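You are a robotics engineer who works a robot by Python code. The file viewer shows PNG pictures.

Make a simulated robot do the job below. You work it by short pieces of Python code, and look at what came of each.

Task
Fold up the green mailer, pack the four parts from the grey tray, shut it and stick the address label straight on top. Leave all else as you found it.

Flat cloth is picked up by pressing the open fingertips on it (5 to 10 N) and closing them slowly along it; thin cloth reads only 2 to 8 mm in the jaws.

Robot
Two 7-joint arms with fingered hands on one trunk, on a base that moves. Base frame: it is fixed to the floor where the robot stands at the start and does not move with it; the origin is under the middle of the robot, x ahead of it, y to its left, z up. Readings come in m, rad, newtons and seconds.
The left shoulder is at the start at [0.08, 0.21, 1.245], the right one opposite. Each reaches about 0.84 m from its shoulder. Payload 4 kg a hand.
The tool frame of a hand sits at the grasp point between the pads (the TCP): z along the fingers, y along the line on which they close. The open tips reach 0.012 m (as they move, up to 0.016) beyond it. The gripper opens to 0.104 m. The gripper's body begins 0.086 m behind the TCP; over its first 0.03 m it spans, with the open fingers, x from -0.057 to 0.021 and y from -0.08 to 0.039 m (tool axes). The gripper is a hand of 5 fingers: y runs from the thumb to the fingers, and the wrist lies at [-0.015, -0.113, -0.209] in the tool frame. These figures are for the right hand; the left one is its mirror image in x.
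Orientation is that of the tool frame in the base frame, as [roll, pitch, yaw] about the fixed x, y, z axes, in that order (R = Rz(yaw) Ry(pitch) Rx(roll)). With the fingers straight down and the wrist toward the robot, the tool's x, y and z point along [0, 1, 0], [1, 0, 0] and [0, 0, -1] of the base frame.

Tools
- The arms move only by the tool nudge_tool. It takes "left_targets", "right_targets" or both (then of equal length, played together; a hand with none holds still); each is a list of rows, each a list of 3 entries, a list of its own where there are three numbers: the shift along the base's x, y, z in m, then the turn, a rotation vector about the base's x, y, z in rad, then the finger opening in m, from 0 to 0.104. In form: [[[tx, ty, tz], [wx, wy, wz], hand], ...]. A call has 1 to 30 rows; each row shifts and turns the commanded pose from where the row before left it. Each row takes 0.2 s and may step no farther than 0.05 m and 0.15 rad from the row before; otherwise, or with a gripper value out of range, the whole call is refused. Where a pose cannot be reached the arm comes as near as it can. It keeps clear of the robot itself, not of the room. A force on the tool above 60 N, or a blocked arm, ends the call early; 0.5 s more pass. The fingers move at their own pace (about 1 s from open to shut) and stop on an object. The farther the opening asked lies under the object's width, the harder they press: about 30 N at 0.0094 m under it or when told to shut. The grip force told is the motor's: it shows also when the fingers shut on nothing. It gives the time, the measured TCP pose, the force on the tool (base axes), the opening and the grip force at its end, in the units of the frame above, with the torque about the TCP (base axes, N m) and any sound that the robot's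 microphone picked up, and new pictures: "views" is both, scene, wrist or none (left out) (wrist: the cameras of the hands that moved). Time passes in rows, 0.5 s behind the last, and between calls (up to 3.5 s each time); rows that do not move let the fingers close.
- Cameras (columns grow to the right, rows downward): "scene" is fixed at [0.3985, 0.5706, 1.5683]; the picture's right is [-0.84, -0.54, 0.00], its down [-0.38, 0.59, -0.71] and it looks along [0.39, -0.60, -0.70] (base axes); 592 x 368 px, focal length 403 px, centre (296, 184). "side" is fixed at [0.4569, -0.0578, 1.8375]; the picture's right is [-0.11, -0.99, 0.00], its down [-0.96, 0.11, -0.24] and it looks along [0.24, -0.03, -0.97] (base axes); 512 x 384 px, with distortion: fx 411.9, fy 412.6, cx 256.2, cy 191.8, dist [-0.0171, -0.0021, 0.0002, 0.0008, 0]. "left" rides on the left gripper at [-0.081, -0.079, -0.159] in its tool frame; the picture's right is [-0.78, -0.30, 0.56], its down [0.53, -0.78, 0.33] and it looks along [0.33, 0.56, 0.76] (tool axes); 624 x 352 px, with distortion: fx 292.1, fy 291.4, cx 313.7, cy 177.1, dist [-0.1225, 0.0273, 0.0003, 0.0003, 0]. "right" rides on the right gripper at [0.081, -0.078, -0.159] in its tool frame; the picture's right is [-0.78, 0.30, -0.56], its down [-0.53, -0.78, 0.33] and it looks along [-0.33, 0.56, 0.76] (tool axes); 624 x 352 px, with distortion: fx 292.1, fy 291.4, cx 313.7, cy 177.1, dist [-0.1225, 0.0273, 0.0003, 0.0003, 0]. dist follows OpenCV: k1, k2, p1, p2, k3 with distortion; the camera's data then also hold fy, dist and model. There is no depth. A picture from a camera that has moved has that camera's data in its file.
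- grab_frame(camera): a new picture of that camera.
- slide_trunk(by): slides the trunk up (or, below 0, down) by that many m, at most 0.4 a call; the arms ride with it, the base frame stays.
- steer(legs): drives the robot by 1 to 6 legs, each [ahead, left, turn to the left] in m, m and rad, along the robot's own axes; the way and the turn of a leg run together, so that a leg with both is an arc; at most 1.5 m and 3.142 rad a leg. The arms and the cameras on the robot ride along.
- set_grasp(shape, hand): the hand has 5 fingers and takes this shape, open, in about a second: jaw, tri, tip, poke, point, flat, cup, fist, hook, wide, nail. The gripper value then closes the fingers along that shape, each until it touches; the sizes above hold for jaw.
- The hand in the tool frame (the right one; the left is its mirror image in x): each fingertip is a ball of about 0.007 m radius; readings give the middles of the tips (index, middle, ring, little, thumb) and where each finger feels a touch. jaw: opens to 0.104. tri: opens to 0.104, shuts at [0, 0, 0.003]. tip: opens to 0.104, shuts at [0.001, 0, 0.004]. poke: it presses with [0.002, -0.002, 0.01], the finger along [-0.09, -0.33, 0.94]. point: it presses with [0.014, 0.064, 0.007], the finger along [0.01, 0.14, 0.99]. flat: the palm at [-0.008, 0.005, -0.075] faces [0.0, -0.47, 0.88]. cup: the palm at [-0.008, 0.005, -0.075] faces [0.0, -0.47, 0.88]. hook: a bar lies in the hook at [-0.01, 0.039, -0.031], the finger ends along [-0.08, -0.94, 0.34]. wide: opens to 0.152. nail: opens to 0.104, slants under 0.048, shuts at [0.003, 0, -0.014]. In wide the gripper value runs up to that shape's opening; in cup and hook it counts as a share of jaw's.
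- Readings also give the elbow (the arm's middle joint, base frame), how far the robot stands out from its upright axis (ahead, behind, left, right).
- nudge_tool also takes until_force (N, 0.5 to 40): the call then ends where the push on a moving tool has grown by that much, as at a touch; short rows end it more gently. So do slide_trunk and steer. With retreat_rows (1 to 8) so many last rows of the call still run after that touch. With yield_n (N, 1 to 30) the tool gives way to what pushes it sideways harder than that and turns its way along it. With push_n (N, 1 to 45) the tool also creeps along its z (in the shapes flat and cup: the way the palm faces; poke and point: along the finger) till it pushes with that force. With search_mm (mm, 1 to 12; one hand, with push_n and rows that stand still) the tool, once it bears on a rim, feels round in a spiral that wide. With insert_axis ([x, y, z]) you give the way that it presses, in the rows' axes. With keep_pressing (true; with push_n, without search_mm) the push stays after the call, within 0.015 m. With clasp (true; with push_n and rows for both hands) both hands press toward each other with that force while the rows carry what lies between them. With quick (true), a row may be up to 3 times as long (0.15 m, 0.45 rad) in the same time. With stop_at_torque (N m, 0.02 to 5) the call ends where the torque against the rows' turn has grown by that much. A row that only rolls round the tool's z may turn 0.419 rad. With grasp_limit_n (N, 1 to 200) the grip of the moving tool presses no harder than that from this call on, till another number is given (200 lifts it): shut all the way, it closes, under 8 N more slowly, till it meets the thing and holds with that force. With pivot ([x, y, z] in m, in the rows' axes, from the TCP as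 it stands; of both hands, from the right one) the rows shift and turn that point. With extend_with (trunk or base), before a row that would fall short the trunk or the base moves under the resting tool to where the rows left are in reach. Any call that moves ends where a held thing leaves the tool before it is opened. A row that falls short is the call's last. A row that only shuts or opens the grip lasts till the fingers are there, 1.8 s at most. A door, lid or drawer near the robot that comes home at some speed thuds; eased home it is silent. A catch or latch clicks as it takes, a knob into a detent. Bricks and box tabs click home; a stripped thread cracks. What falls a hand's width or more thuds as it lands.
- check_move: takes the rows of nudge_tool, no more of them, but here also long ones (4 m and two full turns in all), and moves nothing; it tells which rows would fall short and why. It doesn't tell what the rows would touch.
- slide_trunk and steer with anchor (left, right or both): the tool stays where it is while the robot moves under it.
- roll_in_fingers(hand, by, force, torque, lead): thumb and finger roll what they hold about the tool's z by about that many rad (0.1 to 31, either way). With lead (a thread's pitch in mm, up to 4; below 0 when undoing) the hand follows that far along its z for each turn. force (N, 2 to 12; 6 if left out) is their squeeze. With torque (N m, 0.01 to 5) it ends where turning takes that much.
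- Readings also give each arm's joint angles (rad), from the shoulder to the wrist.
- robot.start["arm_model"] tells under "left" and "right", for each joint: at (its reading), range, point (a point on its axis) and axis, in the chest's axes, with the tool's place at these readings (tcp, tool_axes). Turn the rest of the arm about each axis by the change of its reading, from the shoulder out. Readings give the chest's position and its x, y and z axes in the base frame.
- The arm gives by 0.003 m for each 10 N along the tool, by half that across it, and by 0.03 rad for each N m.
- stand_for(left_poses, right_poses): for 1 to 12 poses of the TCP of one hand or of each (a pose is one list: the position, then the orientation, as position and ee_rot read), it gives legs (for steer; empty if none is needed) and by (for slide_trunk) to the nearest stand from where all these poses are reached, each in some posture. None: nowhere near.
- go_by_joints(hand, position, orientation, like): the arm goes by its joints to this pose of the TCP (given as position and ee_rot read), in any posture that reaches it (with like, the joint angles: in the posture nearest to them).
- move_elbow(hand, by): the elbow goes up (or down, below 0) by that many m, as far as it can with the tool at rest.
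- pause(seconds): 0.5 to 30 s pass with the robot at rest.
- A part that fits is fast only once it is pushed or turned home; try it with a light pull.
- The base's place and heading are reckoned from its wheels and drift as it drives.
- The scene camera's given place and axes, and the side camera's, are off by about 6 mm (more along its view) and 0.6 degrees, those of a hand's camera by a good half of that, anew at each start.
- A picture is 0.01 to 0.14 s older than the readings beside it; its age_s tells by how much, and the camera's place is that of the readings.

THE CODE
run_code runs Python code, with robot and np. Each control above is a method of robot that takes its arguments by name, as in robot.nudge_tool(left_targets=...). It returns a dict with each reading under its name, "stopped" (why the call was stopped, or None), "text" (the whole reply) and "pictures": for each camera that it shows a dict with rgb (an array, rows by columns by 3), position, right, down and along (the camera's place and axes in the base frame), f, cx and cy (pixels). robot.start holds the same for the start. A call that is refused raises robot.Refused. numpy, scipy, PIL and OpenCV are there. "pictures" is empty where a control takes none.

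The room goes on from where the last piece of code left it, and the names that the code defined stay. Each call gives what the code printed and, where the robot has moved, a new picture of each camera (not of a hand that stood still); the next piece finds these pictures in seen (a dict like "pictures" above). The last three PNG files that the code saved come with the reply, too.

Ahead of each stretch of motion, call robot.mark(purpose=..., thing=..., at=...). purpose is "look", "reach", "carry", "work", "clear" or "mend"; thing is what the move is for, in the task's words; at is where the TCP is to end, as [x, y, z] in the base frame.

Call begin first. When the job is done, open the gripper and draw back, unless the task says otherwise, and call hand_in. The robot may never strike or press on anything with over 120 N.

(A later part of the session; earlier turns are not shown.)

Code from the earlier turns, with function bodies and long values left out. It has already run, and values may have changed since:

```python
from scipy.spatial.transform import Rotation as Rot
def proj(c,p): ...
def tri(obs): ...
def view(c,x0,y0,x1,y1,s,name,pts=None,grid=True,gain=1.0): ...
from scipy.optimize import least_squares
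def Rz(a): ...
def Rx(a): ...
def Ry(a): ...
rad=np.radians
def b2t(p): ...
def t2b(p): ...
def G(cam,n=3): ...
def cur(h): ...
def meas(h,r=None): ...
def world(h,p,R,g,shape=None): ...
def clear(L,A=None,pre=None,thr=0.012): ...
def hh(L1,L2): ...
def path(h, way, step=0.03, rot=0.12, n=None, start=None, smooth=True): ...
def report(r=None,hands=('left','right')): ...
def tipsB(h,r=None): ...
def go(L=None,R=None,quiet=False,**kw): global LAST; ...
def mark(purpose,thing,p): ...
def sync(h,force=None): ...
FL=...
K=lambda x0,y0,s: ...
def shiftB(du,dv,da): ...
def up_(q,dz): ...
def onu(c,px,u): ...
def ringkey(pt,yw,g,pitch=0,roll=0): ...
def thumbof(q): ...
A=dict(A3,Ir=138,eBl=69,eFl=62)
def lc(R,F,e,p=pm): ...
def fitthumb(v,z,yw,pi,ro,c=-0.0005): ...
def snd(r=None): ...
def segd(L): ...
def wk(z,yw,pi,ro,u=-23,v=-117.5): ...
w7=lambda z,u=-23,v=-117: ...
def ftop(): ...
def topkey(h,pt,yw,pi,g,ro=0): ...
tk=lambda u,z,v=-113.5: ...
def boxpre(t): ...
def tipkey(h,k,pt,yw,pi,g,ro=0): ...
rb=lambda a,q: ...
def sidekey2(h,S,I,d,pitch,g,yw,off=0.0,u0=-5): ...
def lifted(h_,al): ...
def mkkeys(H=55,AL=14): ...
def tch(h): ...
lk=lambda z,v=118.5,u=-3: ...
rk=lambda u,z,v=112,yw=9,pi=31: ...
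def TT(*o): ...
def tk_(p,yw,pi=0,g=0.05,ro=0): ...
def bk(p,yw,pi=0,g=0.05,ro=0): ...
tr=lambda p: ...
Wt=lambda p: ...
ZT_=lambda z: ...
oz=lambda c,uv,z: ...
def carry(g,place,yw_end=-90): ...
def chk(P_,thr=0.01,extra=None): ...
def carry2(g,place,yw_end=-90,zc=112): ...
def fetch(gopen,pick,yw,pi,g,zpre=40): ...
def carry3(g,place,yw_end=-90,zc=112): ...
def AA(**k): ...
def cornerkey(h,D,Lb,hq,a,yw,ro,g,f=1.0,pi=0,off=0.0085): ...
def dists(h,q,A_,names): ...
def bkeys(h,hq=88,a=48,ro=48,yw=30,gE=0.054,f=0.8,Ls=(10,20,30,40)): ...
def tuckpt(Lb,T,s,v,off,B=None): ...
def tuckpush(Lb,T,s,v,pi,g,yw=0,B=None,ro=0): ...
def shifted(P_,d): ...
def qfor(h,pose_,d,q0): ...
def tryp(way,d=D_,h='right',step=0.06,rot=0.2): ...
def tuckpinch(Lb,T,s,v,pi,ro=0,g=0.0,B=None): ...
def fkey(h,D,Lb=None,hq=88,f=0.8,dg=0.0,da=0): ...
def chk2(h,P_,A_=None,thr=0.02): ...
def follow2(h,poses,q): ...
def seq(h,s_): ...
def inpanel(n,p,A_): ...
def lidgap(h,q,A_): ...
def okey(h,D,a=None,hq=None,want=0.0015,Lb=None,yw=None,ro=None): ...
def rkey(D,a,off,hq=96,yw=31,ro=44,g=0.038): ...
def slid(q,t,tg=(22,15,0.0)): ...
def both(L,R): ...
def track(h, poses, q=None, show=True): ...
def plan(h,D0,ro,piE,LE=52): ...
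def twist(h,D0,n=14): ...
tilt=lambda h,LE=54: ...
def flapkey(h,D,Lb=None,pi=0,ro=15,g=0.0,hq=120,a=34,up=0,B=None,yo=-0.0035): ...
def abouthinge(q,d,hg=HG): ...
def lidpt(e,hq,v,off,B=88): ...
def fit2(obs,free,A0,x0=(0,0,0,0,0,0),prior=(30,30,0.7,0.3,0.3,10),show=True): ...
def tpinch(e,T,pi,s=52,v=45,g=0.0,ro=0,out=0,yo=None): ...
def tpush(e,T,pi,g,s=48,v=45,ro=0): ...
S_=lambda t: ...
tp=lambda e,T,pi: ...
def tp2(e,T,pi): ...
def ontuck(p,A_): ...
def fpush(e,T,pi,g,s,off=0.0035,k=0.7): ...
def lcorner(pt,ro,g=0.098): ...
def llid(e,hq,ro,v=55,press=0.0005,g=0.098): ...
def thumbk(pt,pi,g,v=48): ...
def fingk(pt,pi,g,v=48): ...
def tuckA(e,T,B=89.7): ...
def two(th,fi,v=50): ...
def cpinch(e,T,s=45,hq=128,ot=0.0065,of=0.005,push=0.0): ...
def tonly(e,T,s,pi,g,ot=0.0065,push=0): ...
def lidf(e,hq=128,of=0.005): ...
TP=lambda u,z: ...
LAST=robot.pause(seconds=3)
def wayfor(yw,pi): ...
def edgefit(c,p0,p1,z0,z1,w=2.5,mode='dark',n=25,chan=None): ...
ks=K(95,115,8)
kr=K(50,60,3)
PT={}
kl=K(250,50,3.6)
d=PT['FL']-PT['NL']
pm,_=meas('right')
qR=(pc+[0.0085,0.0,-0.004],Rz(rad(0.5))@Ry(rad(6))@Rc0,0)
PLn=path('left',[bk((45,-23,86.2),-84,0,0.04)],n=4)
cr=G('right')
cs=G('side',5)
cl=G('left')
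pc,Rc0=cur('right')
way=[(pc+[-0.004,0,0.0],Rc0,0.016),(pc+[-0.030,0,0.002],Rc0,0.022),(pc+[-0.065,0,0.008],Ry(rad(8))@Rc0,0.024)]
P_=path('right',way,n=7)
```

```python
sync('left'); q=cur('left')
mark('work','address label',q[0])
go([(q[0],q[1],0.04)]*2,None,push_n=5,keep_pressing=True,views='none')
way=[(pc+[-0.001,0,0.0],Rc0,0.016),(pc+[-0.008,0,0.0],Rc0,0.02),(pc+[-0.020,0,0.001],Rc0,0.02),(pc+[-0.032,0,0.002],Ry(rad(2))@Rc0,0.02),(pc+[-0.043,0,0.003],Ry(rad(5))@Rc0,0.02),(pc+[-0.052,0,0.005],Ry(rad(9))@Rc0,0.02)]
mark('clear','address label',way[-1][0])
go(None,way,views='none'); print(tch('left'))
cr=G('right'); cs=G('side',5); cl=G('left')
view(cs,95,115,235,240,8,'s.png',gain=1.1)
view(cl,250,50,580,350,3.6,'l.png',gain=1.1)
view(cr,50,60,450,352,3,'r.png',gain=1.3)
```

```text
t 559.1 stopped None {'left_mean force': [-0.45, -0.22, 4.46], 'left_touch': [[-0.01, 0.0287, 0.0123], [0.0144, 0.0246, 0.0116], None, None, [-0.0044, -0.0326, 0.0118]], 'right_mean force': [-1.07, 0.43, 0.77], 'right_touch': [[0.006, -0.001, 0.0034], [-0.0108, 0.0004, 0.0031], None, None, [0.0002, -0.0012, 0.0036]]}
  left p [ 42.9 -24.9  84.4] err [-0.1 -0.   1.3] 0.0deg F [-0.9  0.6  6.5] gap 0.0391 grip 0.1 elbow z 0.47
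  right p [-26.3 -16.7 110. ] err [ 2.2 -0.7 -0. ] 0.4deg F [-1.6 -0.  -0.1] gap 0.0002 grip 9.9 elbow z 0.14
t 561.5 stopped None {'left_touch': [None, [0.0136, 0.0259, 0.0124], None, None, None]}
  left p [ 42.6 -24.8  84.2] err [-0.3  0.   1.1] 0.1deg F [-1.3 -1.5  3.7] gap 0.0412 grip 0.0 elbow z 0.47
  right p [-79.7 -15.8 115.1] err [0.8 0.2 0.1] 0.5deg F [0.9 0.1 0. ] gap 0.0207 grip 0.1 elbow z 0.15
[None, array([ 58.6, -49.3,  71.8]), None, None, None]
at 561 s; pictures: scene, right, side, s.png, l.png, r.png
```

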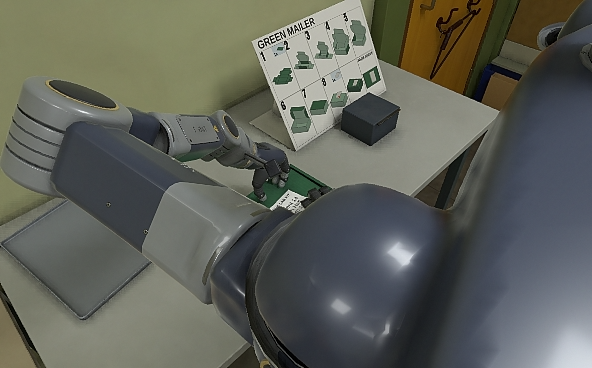

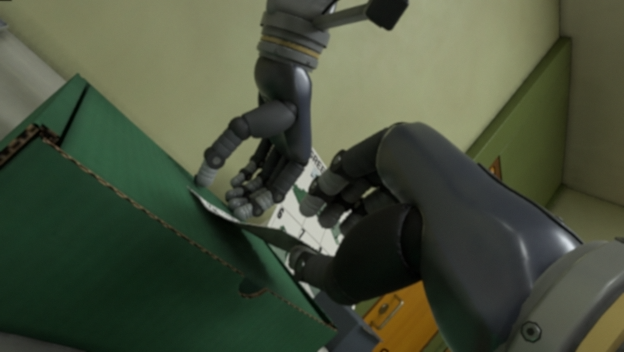

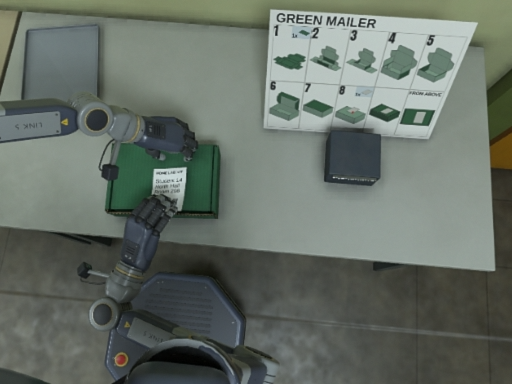

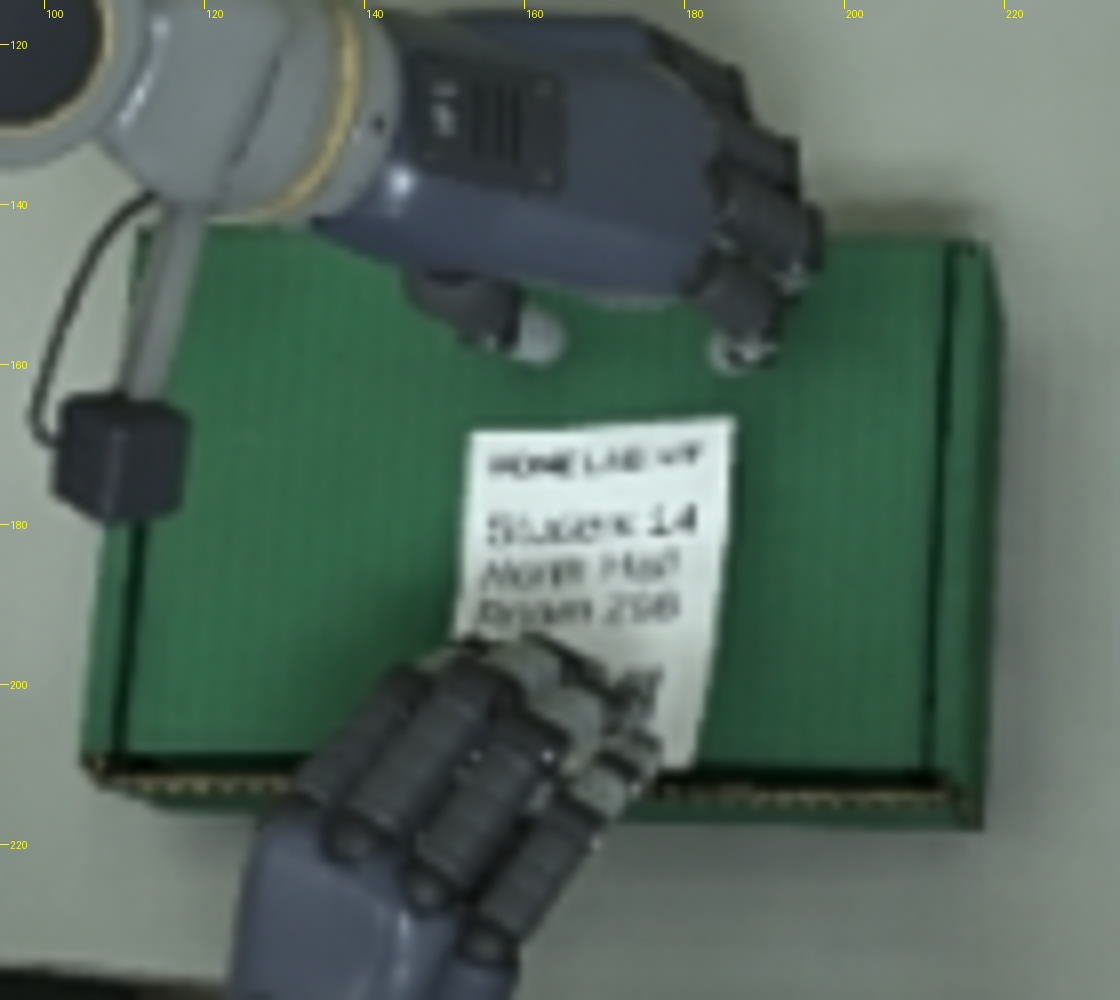

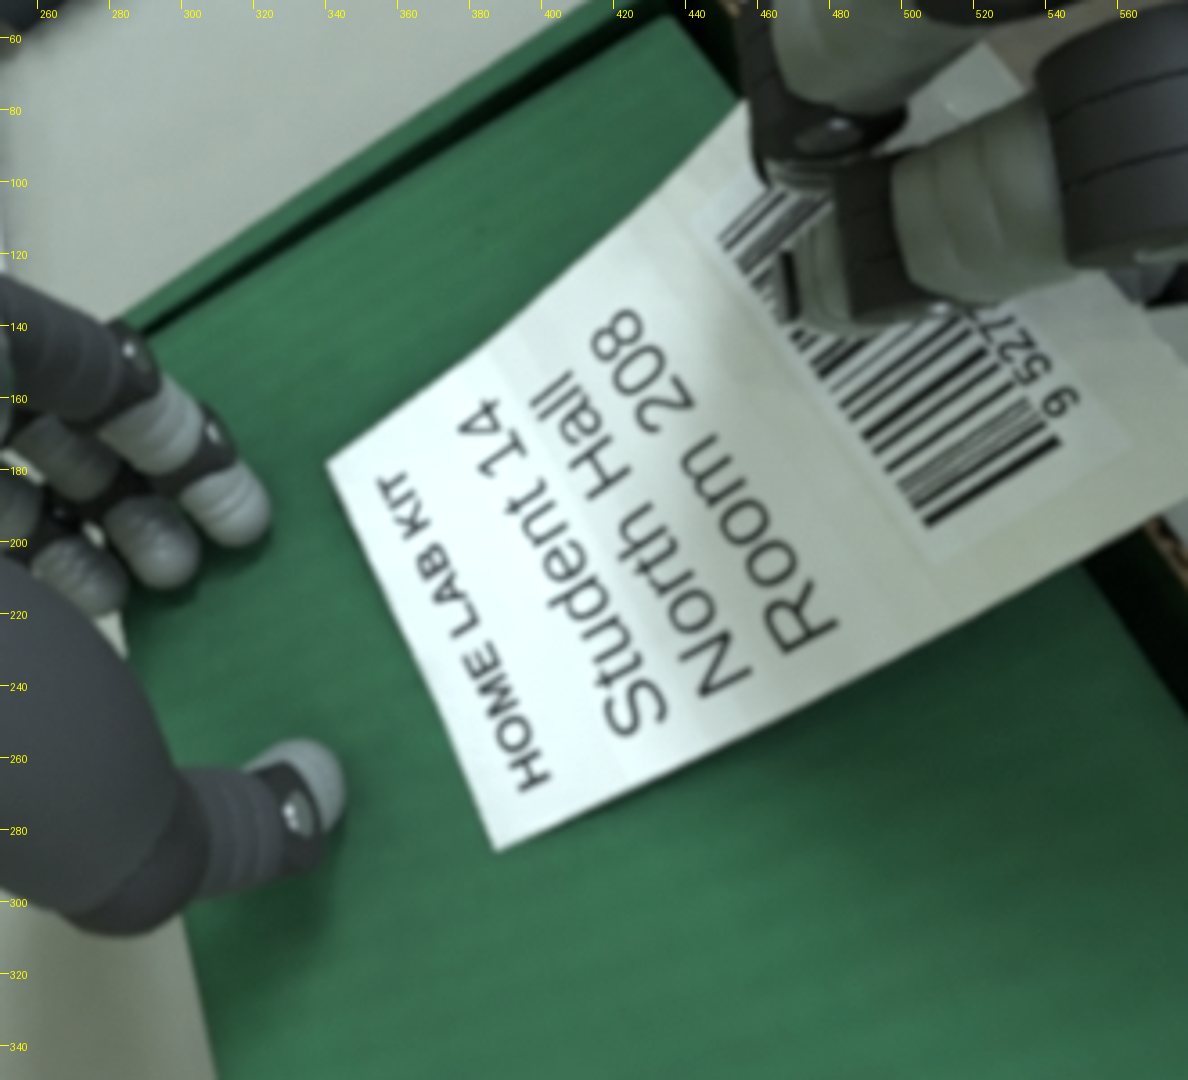

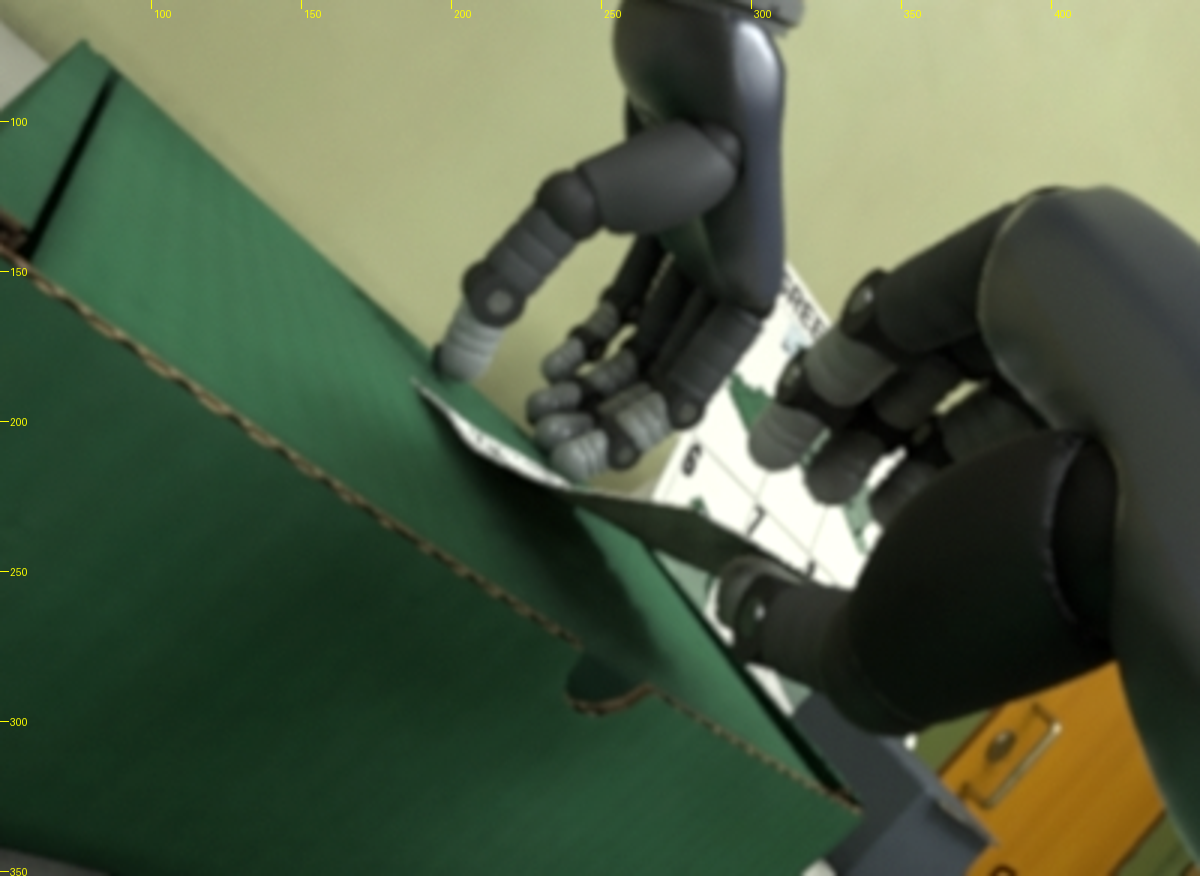

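```python
cr=G('right',5); cl=G('left',5); cc=G('scene',5)
view(cr,170,160,350,290,7,'r.png',gain=1.7)
view(cl,320,20,624,310,4,'l.png',gain=1.0)
print(LAST['text'][:1800])
for k,o in {'FL':[(cs,ks(470,433)),(cl,kl(495,853)),(cr,kr(413,380))],'FR':[(cs,ks(736,416)),(cl,kl(325,463))],'h1L':[(cl,kl(640,790)),(cr,kr(468,450))],'h2L':[(cl,kl(965,617)),(cr,kr(560,490))],'NR':[(cs,ks(694,768)),(cl,kl(985,43))]}.items():
    X,e=tri(o); PT[k]=t2b(X)*1000; print(k,np.round(PT[k],1),e)
print(np.round(tipsB('right')*1000,1))
```

```text
clock: 561.5
left_position: [0.7829, 0.108, 0.9384]
left_ee_rot: [3.14, 0.001, -0.059]
left_contact_force: [-1.5, -1.3, 3.7]
left_still pressing with: 5
left_torque: [-0.15, -0.04, -0.03]
left_finger_gap: 0.0412
left_finger_force: 0.0
left_shape: jaw
left_fingertips: [[-0.0056, 0.0271, 0.0042], [0.0106, 0.0283, 0.0038], [0.0282, 0.0286, 0.0006], [0.0432, 0.0298, -0.0117], [0.0005, -0.0278, 0.0031]]
left_touch: [-, [0.0136, 0.0259, 0.0124], -, -, -]
left_joint angles: [0.133, 1.648, -2.251, 1.278, -0.628, 0.419, 2.225]
left_elbow: [0.7396, 0.4552, 1.3275]
right_position: [0.6634, 0.1355, 0.9693]
right_ee_rot: [2.103, 0.233, 1.024]
right_contact_force: [0.9, 0.0, 0.0]
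right_torque: [0.0, -0.01, -0.02]
right_finger_gap: 0.0207
right_finger_force: 0.1
right_shape: jaw
right_fingertips: [[0.0064, 0.017, 0.0038], [-0.0114, 0.017, 0.0042], [-0.0263, 0.0181, 0.0004], [-0.0422, 0.0187, -0.012], [-0.0003, -0.0184, 0.0036]]
right_joint angles: [-1.157, -0.202, -0.127, 1.635, -1.703, -1.614, 1.468]
right_elbow: [0.3114, -0.0151, 1.0033]
right joints allow a turn about the tool's z of: [0.698, -3.84]
trunk travel left (down, up): [-0.667, 0.173]
robot x, y, heading: [0.3193, 0.2722, -0.206]
stands out: [0.553, 0.27, 0.339, 0.347]
chest position: [0.3212, 0.2713, 1.2922]
chest axes: [[0.979, -0.2039, -0.0015], [0.2039, 0.979, 0.0002], [0.0015, -0.0005, 1.0]]
FL [14.  22.5 73.1] [0.3, 2.0, 0.7]
FR [ 20.  -54.7  78.6] [0.1, 0.4]
h1L [-13.3  16.4  73.1] [7.4, 5.4]
h2L [-61.   17.3  87.5] [1.3, 1.0]
NR [-94.4 -51.7 103.9] [3.7, 17.8]
[[-65.1 -11.9 126. ]
 [-71.5 -28.  129.9]
 [-79.3 -39.8 136.1]
 [-94.2 -48.6 146.4]
 [-87.1 -17.4  97.9]]
at 561 s; pictures: r.png, l.png
```

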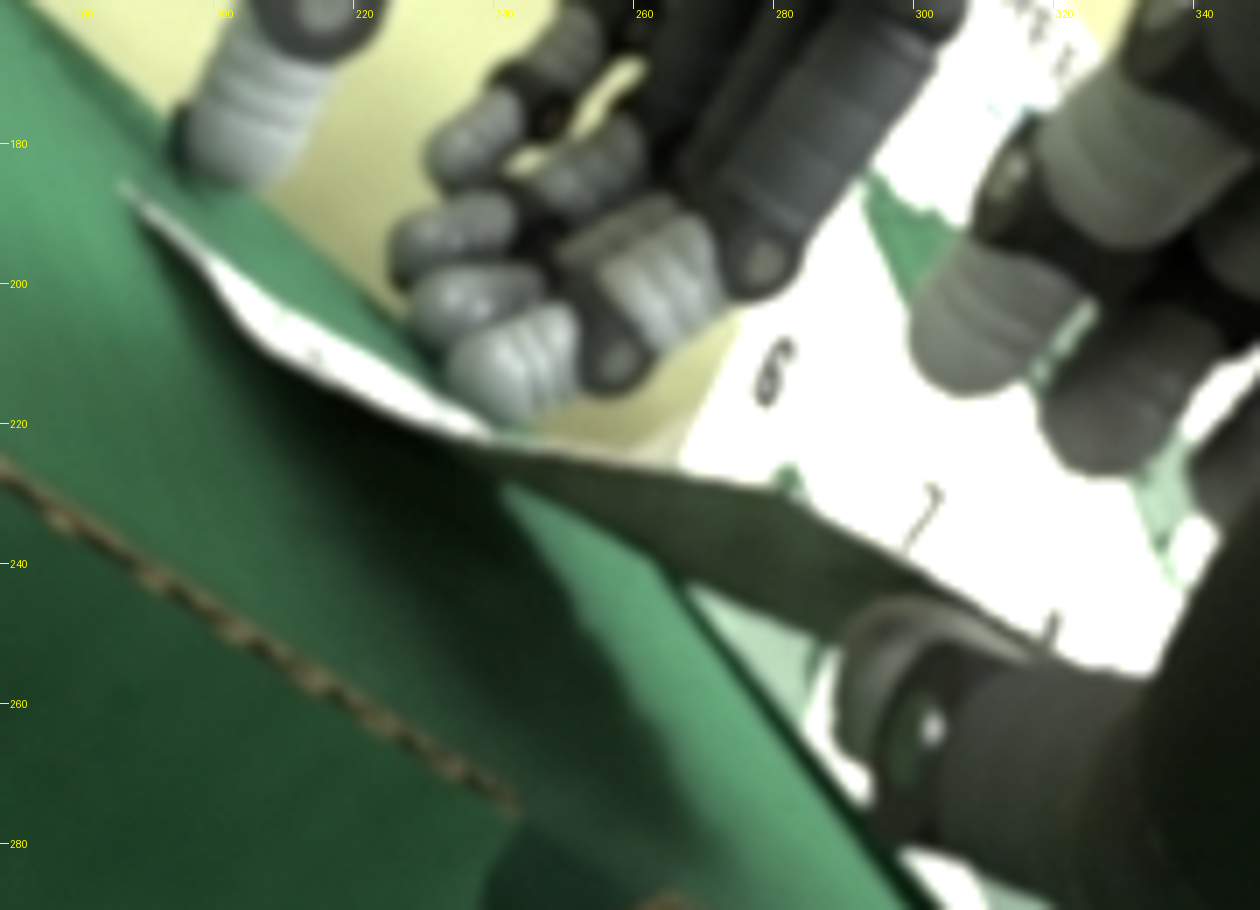

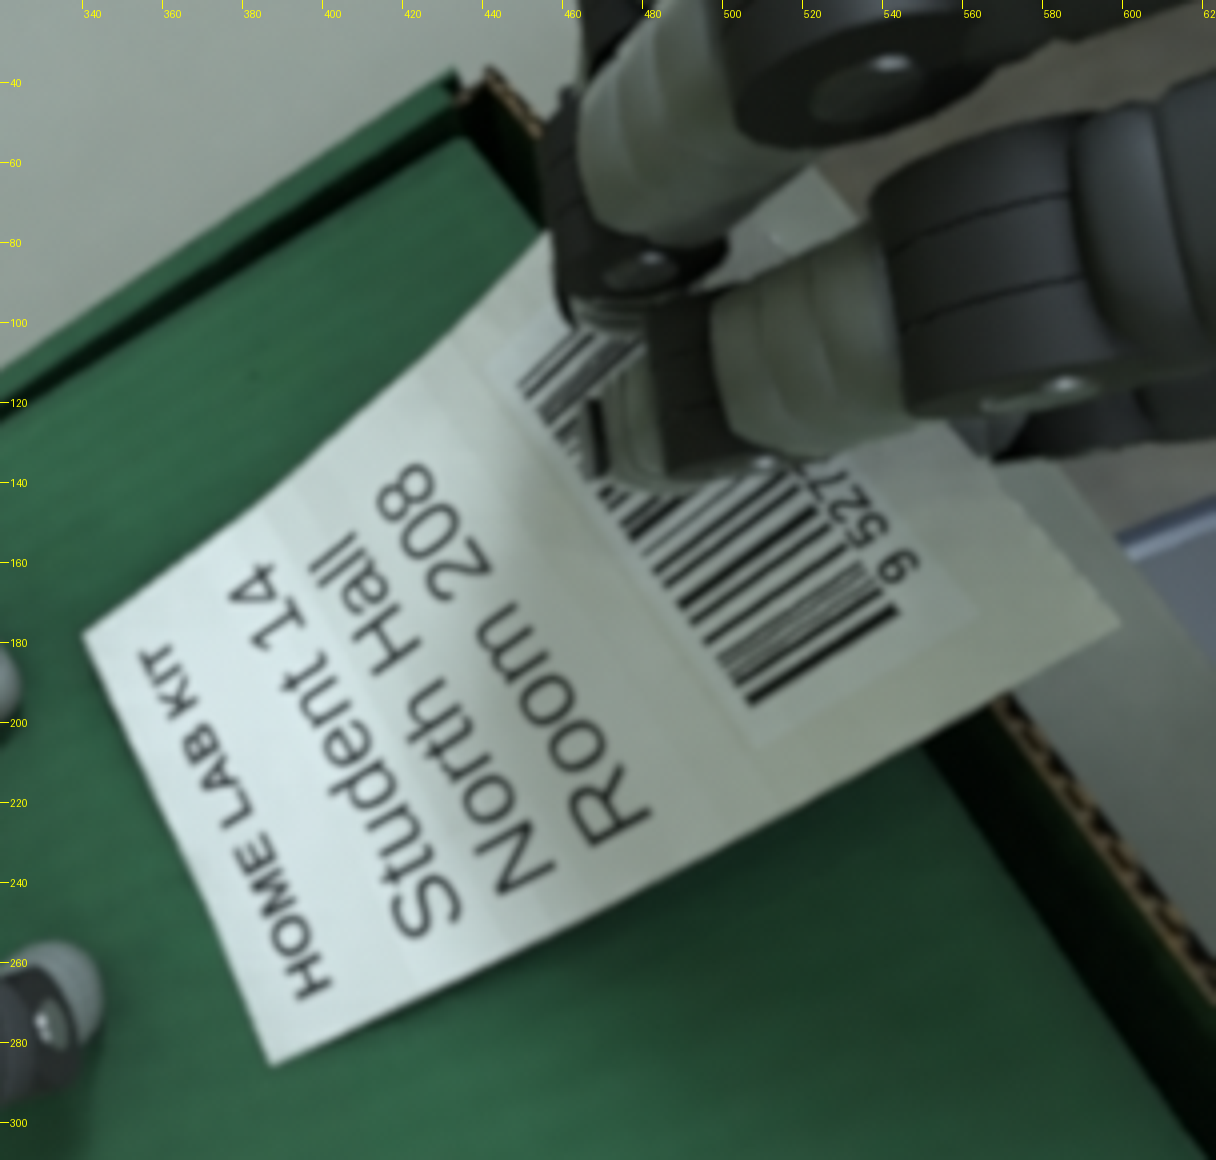

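```python
LW,LS=0.0765,0.0382
def labpts(x):
    # x: near-edge centre (mm), yaw, slope of near strip (down toward far), roll, slopes of middle and far strips
    p=np.array(x[:3])/1000; R0_=Rz(rad(x[3]))@Rx(rad(x[5])); out={}
    for nm,s in zip(['N','h2','h1','F'],[x[4],x[6],x[7],None]):
        out[nm+'L']=p+R0_@[0,LW/2,0]; out[nm+'R']=p-R0_@[0,LW/2,0]
        if s is not None: p=p+R0_@Ry(rad(s))@[LS,0,0]
    return out
def labfit(obs,edges,x0):
    def rs(x):
        P_=labpts(x); r=[]
        for c,k,px in obs: r+=list((proj(c,b2t(P_[k]))[0]-px)*(1 if c is cs or c is cc else 0.5))
        for c,sd,px in edges:
            seg=np.concatenate([np.linspace(P_[a+sd],P_[b+sd],60) for a,b in(('N','h2'),('h2','h1'),('h1','F'))]); uv=proj(c,b2t(seg)); d=np.linalg.norm(uv-px,axis=1); i=min(d.argmin(),len(d)-2)
            t=uv[i+1]-uv[i]
            if np.linalg.norm(t)<1e-6: t=uv[i]-uv[i-1]
            t/=np.linalg.norm(t); r.append((t[0]*(px-uv[i])[1]-t[1]*(px-uv[i])[0])*(1 if c is cs or c is cc else 0.5))
        return np.array(r)
    s=least_squares(rs,x0,loss='soft_l1',diff_step=1e-3); print(np.round(s.x,1),'rms',np.sqrt(np.mean(s.fun**2)).round(2)); print({k:np.round(v*1000,1).tolist() for k,v in labpts(s.x).items()}); return s.x
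kl2=K(320,20,4); kr2=K(170,160,7)
xl=labfit([(cl,'FL',kl2(270,1066)),(cl,'FR',kl2(81,635)),(cl,'NL',kl2(1122,625)),(cl,'NR',kl2(813,166)),(cr,'FL',kr2(118,178)),(cr,'NL',kr2(785,490)),(cs,'FL',ks(470,433)),(cs,'FR',ks(736,416))],
 [(cl,'R',kl2(262,497)),(cl,'R',kl2(447,330)),(cl,'R',kl2(545,230)),(cl,'L',kl2(600,905)),(cl,'L',kl2(900,752)),(cr,'L',kr2(262,355)),(cr,'L',kr2(400,415)),(cr,'L',kr2(600,455)),(cr,'R',kr2(700,590)),(cr,'R',kr2(580,520)),(cs,'R',ks(697,740)),(cs,'R',ks(720,600)),(cs,'L',ks(455,625))],
 [-92,-22,110,4,35,0,20,3])
p,R=meas('right'); print('tool y',np.round(R[:,1],2),'z',np.round(R[:,2],2))
```

```text
[-90.9 -20.9 108.6   3.9  25.4  -5.9  20.1   6.5] rms 3.77
{'NL': [-93.6, 17.1, 104.7], 'NR': [-88.3, -58.8, 112.5], 'h2L': [-59.0, 17.8, 88.4], 'h2R': [-53.8, -58.1, 96.2], 'h1L': [-23.1, 18.9, 75.3], 'h1R': [-17.9, -57.0, 83.1], 'FL': [14.8, 21.1, 71.0], 'FR': [20.0, -54.8, 78.8]}
tool y [ 0.54 -0.01  0.84] z [ 0.75 -0.44 -0.49]
at 561 s; pictures: none, as the robot has not moved
```

```python
def curve(c1,poly1,c2,poly2,n=40):
    P2=np.concatenate([np.linspace(a,b,n) for a,b in zip(poly2,poly2[1:])]); out=[]
    for q in poly1:
        best=min(((sum(tri([(c1,q),(c2,w)])[1]),i) for i,w in enumerate(P2)))
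        X,e=tri([(c1,q),(c2,P2[best[1]])]); out.append(t2b(X)*1000); print('  ',np.round(out[-1],1),e,best[1])
    return np.array(out)
print('left edge'); Le=curve(cl,[kl2(*p) for p in[(270,1066),(432,990),(600,908),(760,828),(920,746),(1020,688),(1122,625)]],cr,[kr2(*p) for p in[(118,178),(200,270),(262,355),(400,415),(490,440),(640,462),(785,490)]])
print('right edge'); Re=curve(cl,[kl2(*p) for p in[(81,635),(262,497),(447,330),(545,230),(813,166)]],cs,[ks(*p) for p in[(736,416),(730,520),(720,600),(697,740),(690,790)]])
view(cs,140,158,200,218,18,'s.png',gain=1.3)
view(cc,250,165,340,225,12,'c.png',gain=1.2)
```

```text
left edge
   [13.9 21.1 72.8] [0.0, 0.0] 8
   [-12.2  19.3  75. ] [0.0, 0.0] 50
   [-36.6  18.   79.2] [0.1, 0.1] 96
   [-57.1  17.6  86.9] [0.1, 0.0] 142
   [-74.5  17.9  95.5] [0.1, 0.1] 187
   [-84.2  17.5 100.7] [0.0, 0.0] 214
   [-93.2  17.  105.2] [0.7, 0.5] 239
right edge
   [ 19.6 -54.7  78.5] [0.2, 0.1] 1
   [-19.3 -56.6  85.7] [0.1, 0.0] 51
   [-54.6 -57.2  98.7] [0.2, 0.0] 95
   [-70.8 -57.5 106.8] [0.4, 0.1] 109
   [-97.7 -52.2 101.2] [11.4, 2.4] 159
at 561 s; pictures: s.png, c.png
```

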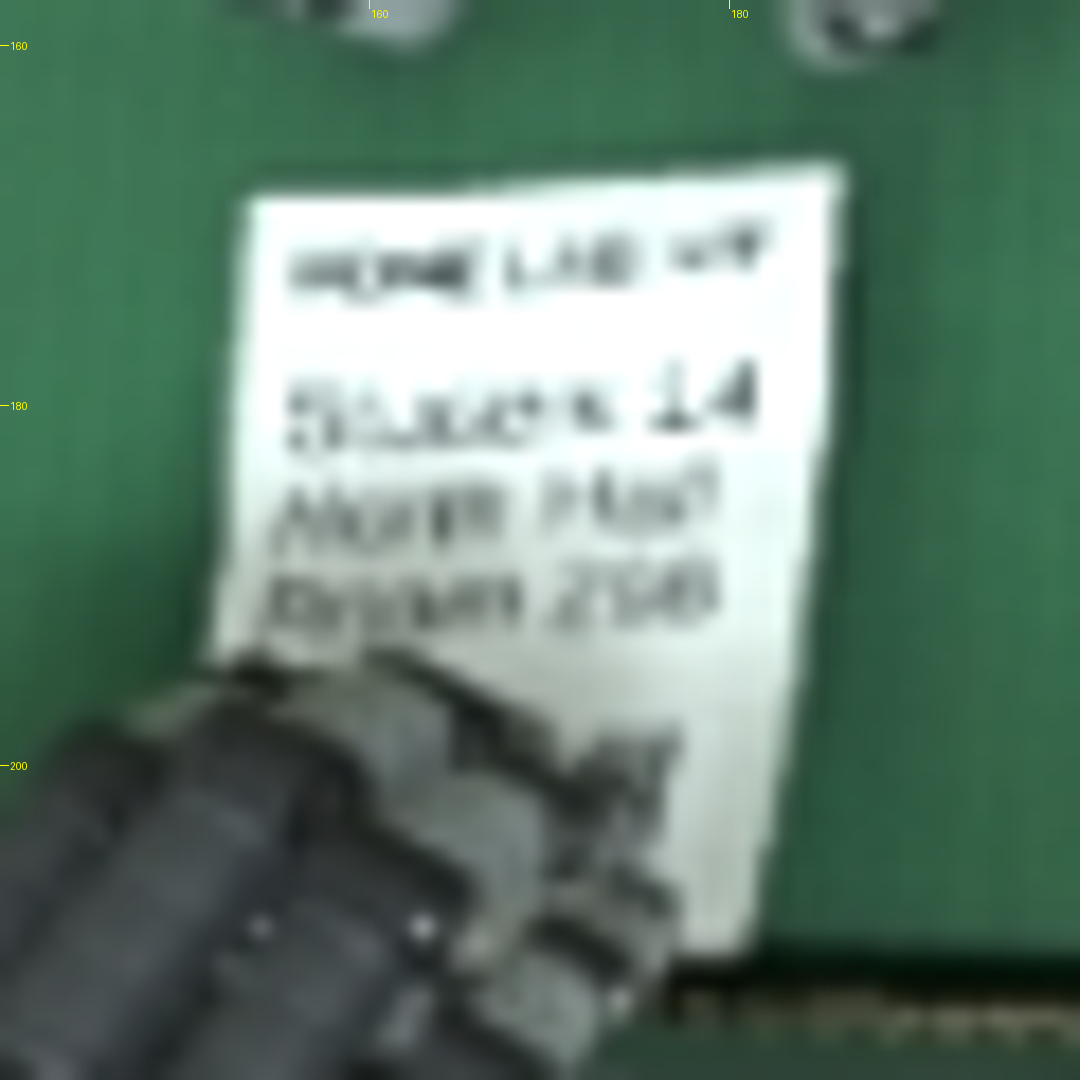

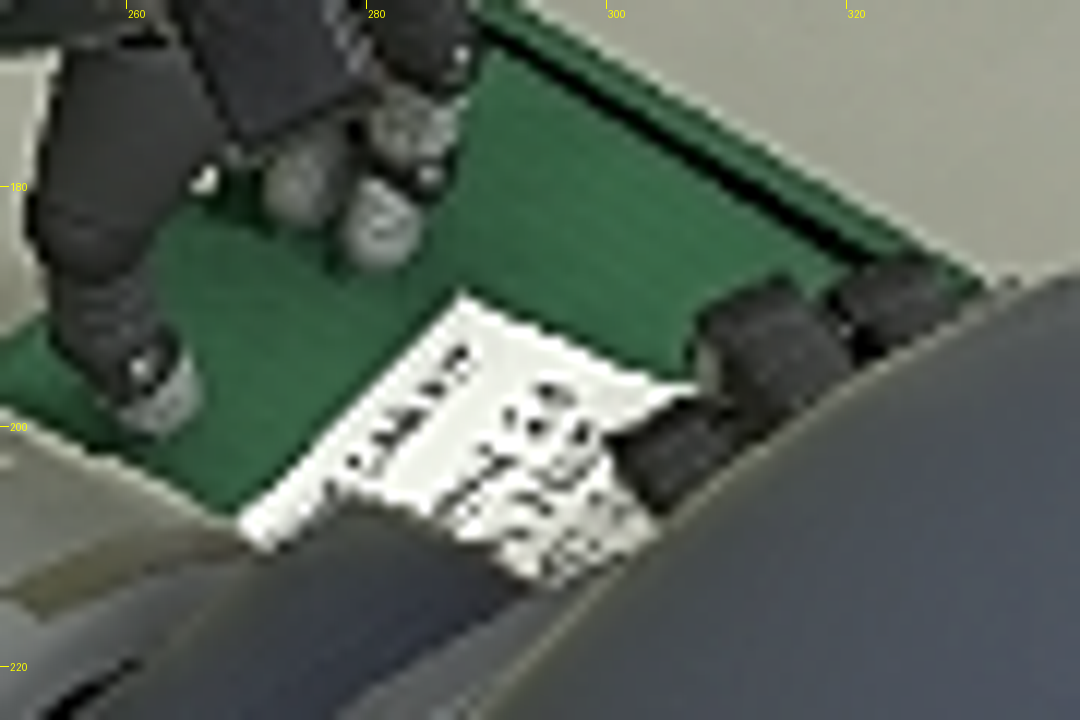

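```python
cl0,cr0=cl,cr
LAST=robot.pause(seconds=2); report()
cr=G('right',5); cl=G('left',5)
view(cr,170,160,350,290,7,'r.png',gain=1.7)
view(cl,320,20,624,310,4,'l.png',gain=1.0)
d=np.abs(cl['rgb'].astype(float)-cl0['rgb']).mean(2); print(d.max(),(d>30).sum())
```

```text
t 563.5 stopped None {'left_mean force': [-1.09, -0.91, 4.59], 'left_touch': [None, [0.0142, 0.0249, 0.011], None, None, None], 'right_mean force': [-0.03, -0.06, -0.05]}
  left p [ 45.5 -25.7  84.4] err [ 2.6 -0.8  1.3] 0.1deg F [-0.4 -1.   3.9] gap 0.0373 grip 0.1 elbow z 0.48
  right p [-79.3 -17.6 114.9] err [ 1.2 -1.6 -0.1] 0.5deg F [-0.4  0.   0.2] gap 0.0207 grip 0.0 elbow z 0.15
138.0 8628
at 563 s; pictures: scene, left, side, r.png, l.png
```

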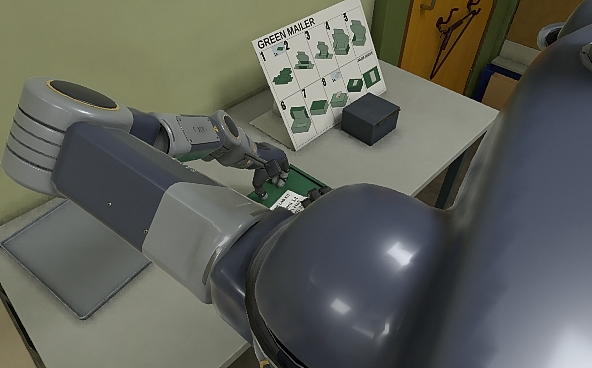

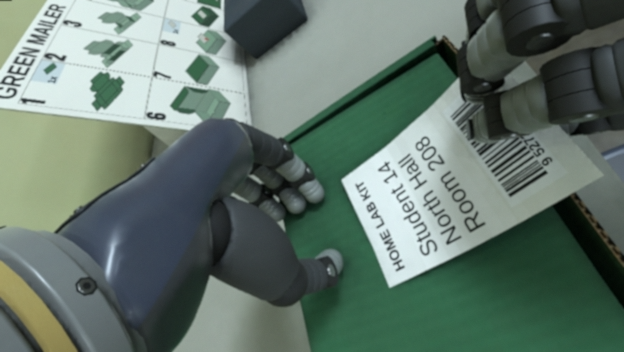

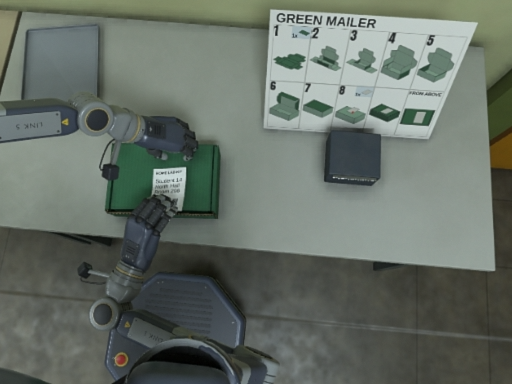

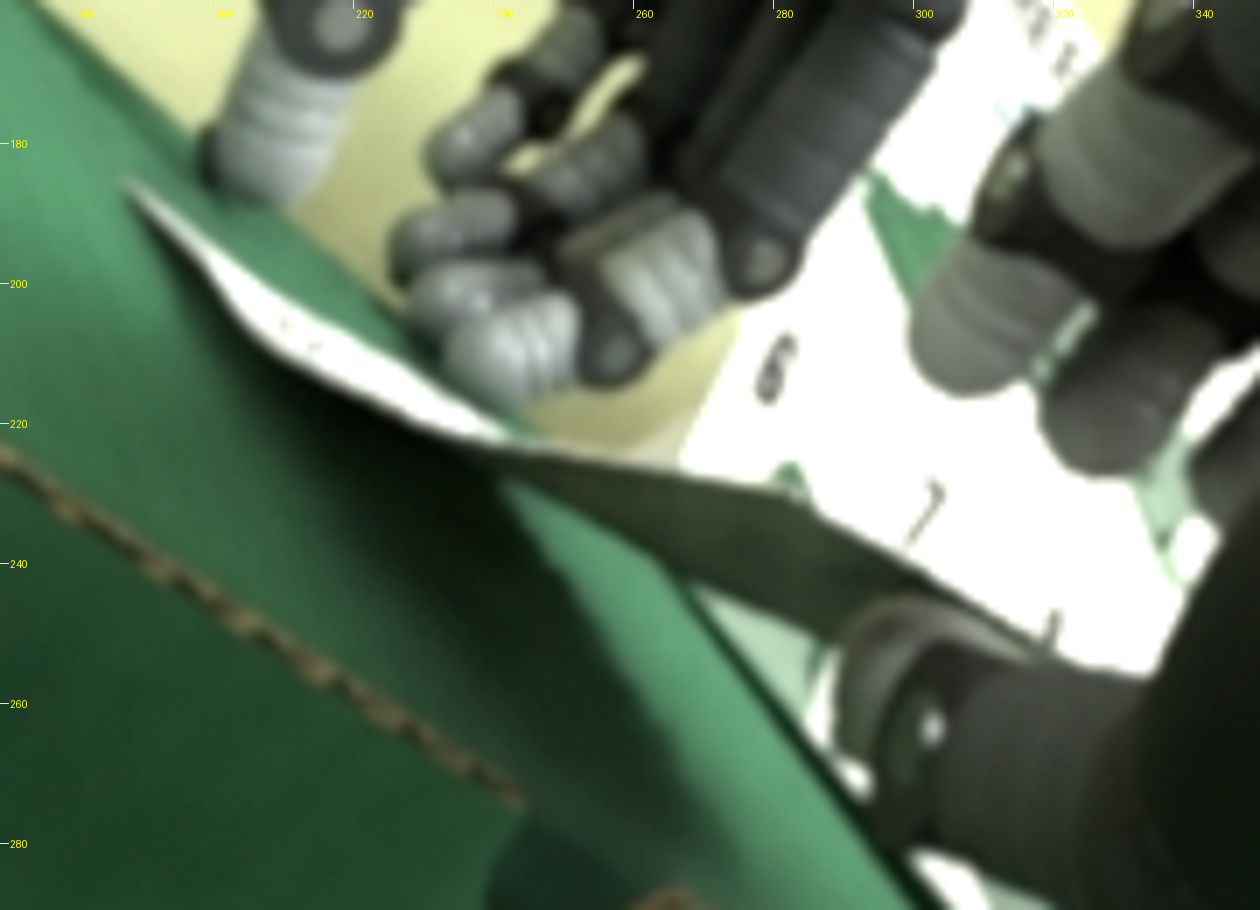

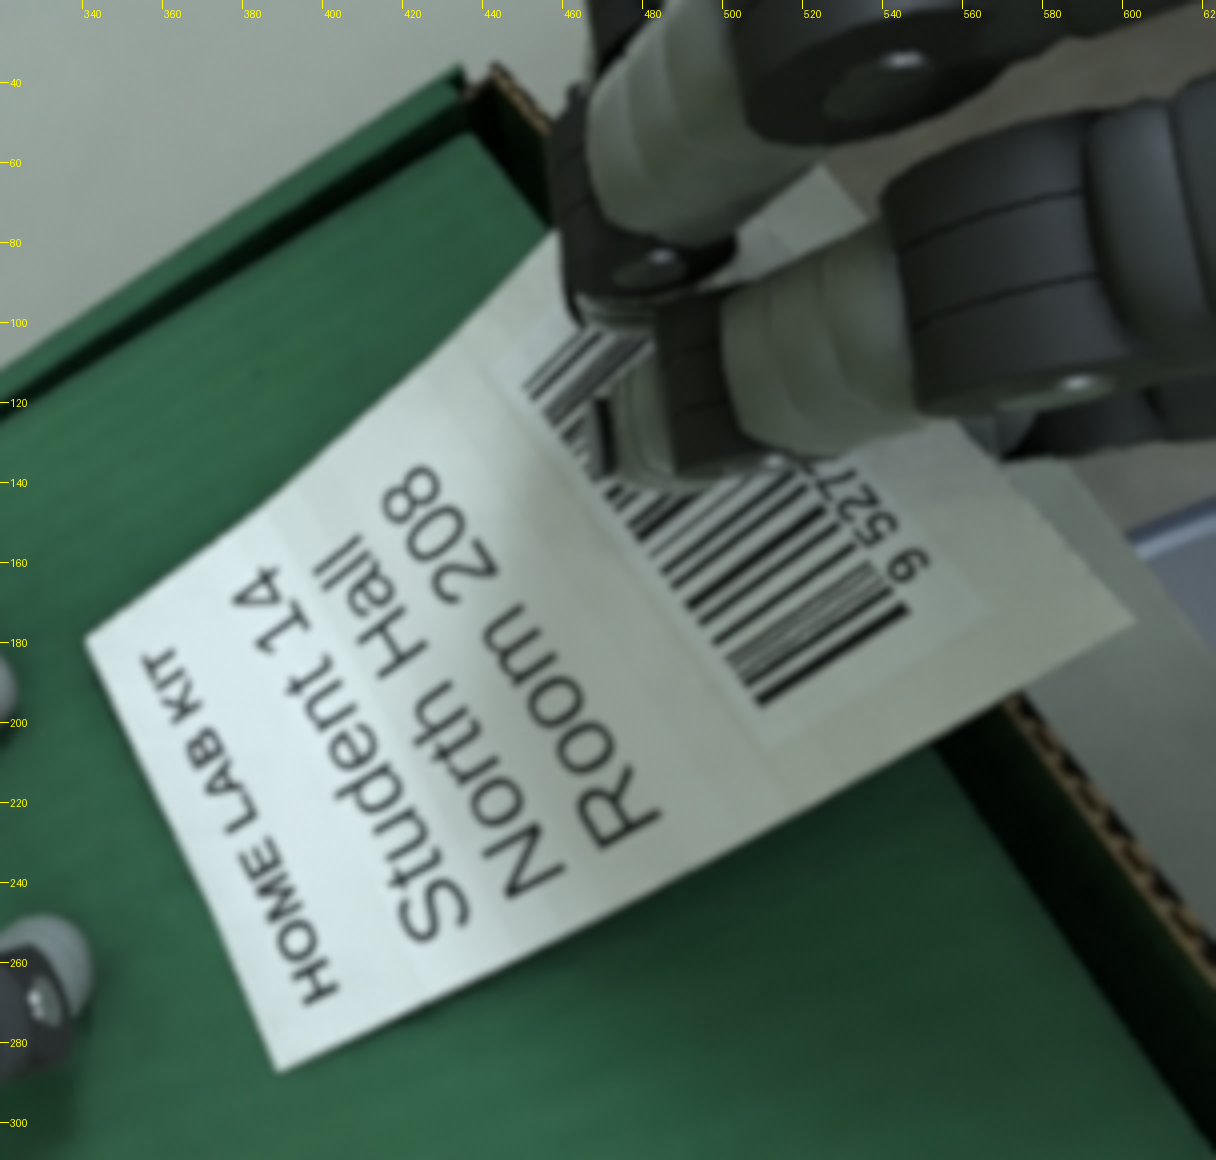

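```python
cs=G('side',5)
a=edgefit(cs,ks(170,240),ks(114,750),75,72); b=edgefit(cs,ks(951,245),ks(927,765),75,72); c_=edgefit(cs,ks(830,236),ks(945,240),75,75,mode='edge',chan=(1,-1,0)); d_=edgefit(cs,ks(720,765),ks(920,768),72,72,w=1.5,mode='edge'); e_=edgefit(cs,ks(130,752),ks(280,754),72,72,w=1.5,mode='edge')
print(a,b,c_,d_,e_,sep='\n')
view(cs,95,115,235,240,8,'s.png',gain=1.4)
print(FL)
```

```text
(array([ -7.9, 116.6,  73.5]), np.float64(2.09), 1.42)
(array([  -2.3, -114. ,   73.5]), np.float64(0.8), 0.17)
(array([ 77.3, -94.1,  75. ]), np.float64(1.38), 0.25)
(array([-80.1, -85.4,  72. ]), np.float64(0.33), 0.17)
(array([-82.7,  89.4,  72. ]), np.float64(2.7), 0.09)
{'index': [0.012, 0.095, -0.023], 'middle': [-0.0107, 0.1055, -0.019], 'ring': [-0.033, 0.0975, -0.0237], 'little': [-0.0552, 0.0759, -0.0365], 'thumb': [0.047, 0.054, -0.046]}
at 563 s; pictures: s.png
```

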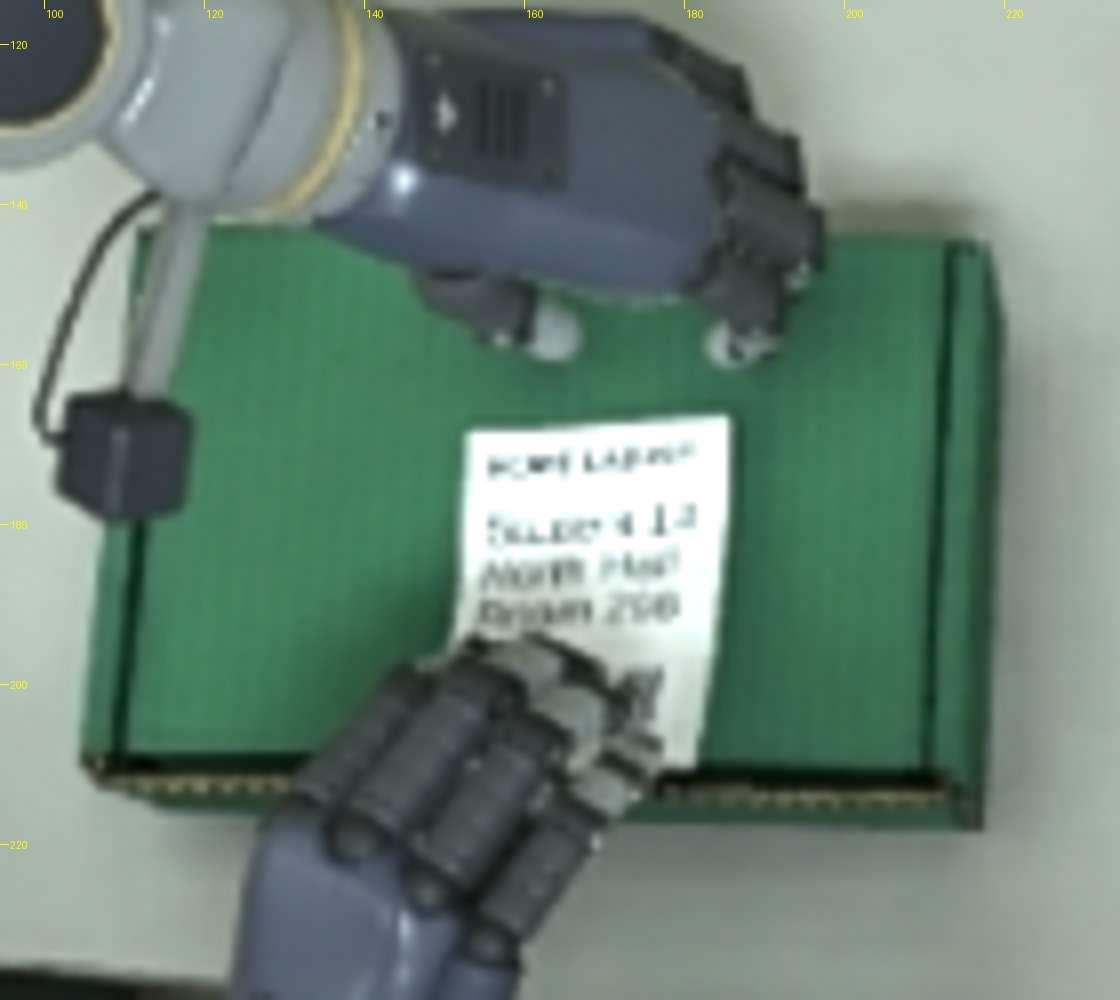

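```python
shiftB(-5.4,0,0.85)
sync('left',[0,0,0])
pc,Rc0=cur('right'); piv=tipsB('right')[4]+np.array([0.004,0,0.008]); print(np.round(piv*1000,1))
def about(piv,dR,dp,base=None):
    p,R=base or cur('right'); return piv+dR@(p-piv)+np.array(dp)/1000, dR@R
dR=Rx(rad(6.5))@Rz(rad(-3.2))
P_=[]
for t,s,zz in [(0.2,0.04,1.5),(0.45,0.18,3),(0.7,0.42,3),(0.9,0.68,2),(1,0.88,1),(1,1,0)]:
    P_.append((*about(piv,Rot.from_rotvec(Rot.from_matrix(dR).as_rotvec()*t).as_matrix(),(39*s,-1*s,zz-1*s)),0.02))
PLn=[bk((50,-25,95),-84,0,0.04),bk((48,-24,103),-84,0,0.04),bk((45,-23,104),-84,0,0.04),bk((43,-22,103),-84,0,0.04),bk((41,-21,102),-84,0,0.04),bk((40,-21,101),-84,0,0.04)]
chk2('right',P_); print(both(PLn,P_)[0],hh(world('right',*P_[-1]),world('left',*PLn[-1])))
mark('mend','address label',P_[-1][0])
go(PLn,P_,views='none')
cr=G('right'); cs=G('side',5); cl=G('left')
view(cs,95,115,235,240,8,'s.png',gain=1.1)
view(cl,250,50,580,350,3.6,'l.png',gain=1.1)
view(cr,50,60,450,352,3,'r.png',gain=1.3)
```

```text
box [-4.6 17.4  0.5] 3.9
[-77.6 -18.  105.7]
   [-74. -15. 117.] 0.02 {'F': 'thumb 17'}
   [-68. -16. 118.] 0.02 {'F': 'thumb 19'}
   [-59. -16. 118.] 0.02 {}
   [-49. -17. 117.] 0.02 {}
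   [-41. -17. 115.] 0.02 {'L': 'thumb 19'}
   [-36. -17. 114.] 0.02 {'L': 'thumb 18'}
right 6 ['every row is in reach']
every row is in reach index-thumb 40
t 565.3 stopped None {}
  left p [ 40.7 -17.3  99.5] err [ 0.7  3.7 -1.5] 0.4deg F [0.3 0.6 0.5] gap 0.0397 grip 0.1 elbow z 0.50
  right p [-35.5 -18.2 114.1] err [ 0.6 -1.2 -0.2] 0.4deg F [-1.1  0.5 -0.6] gap 0.0207 grip 0.0 elbow z 0.14
at 565 s; pictures: scene, right, left, side, s.png, l.png, r.png
```

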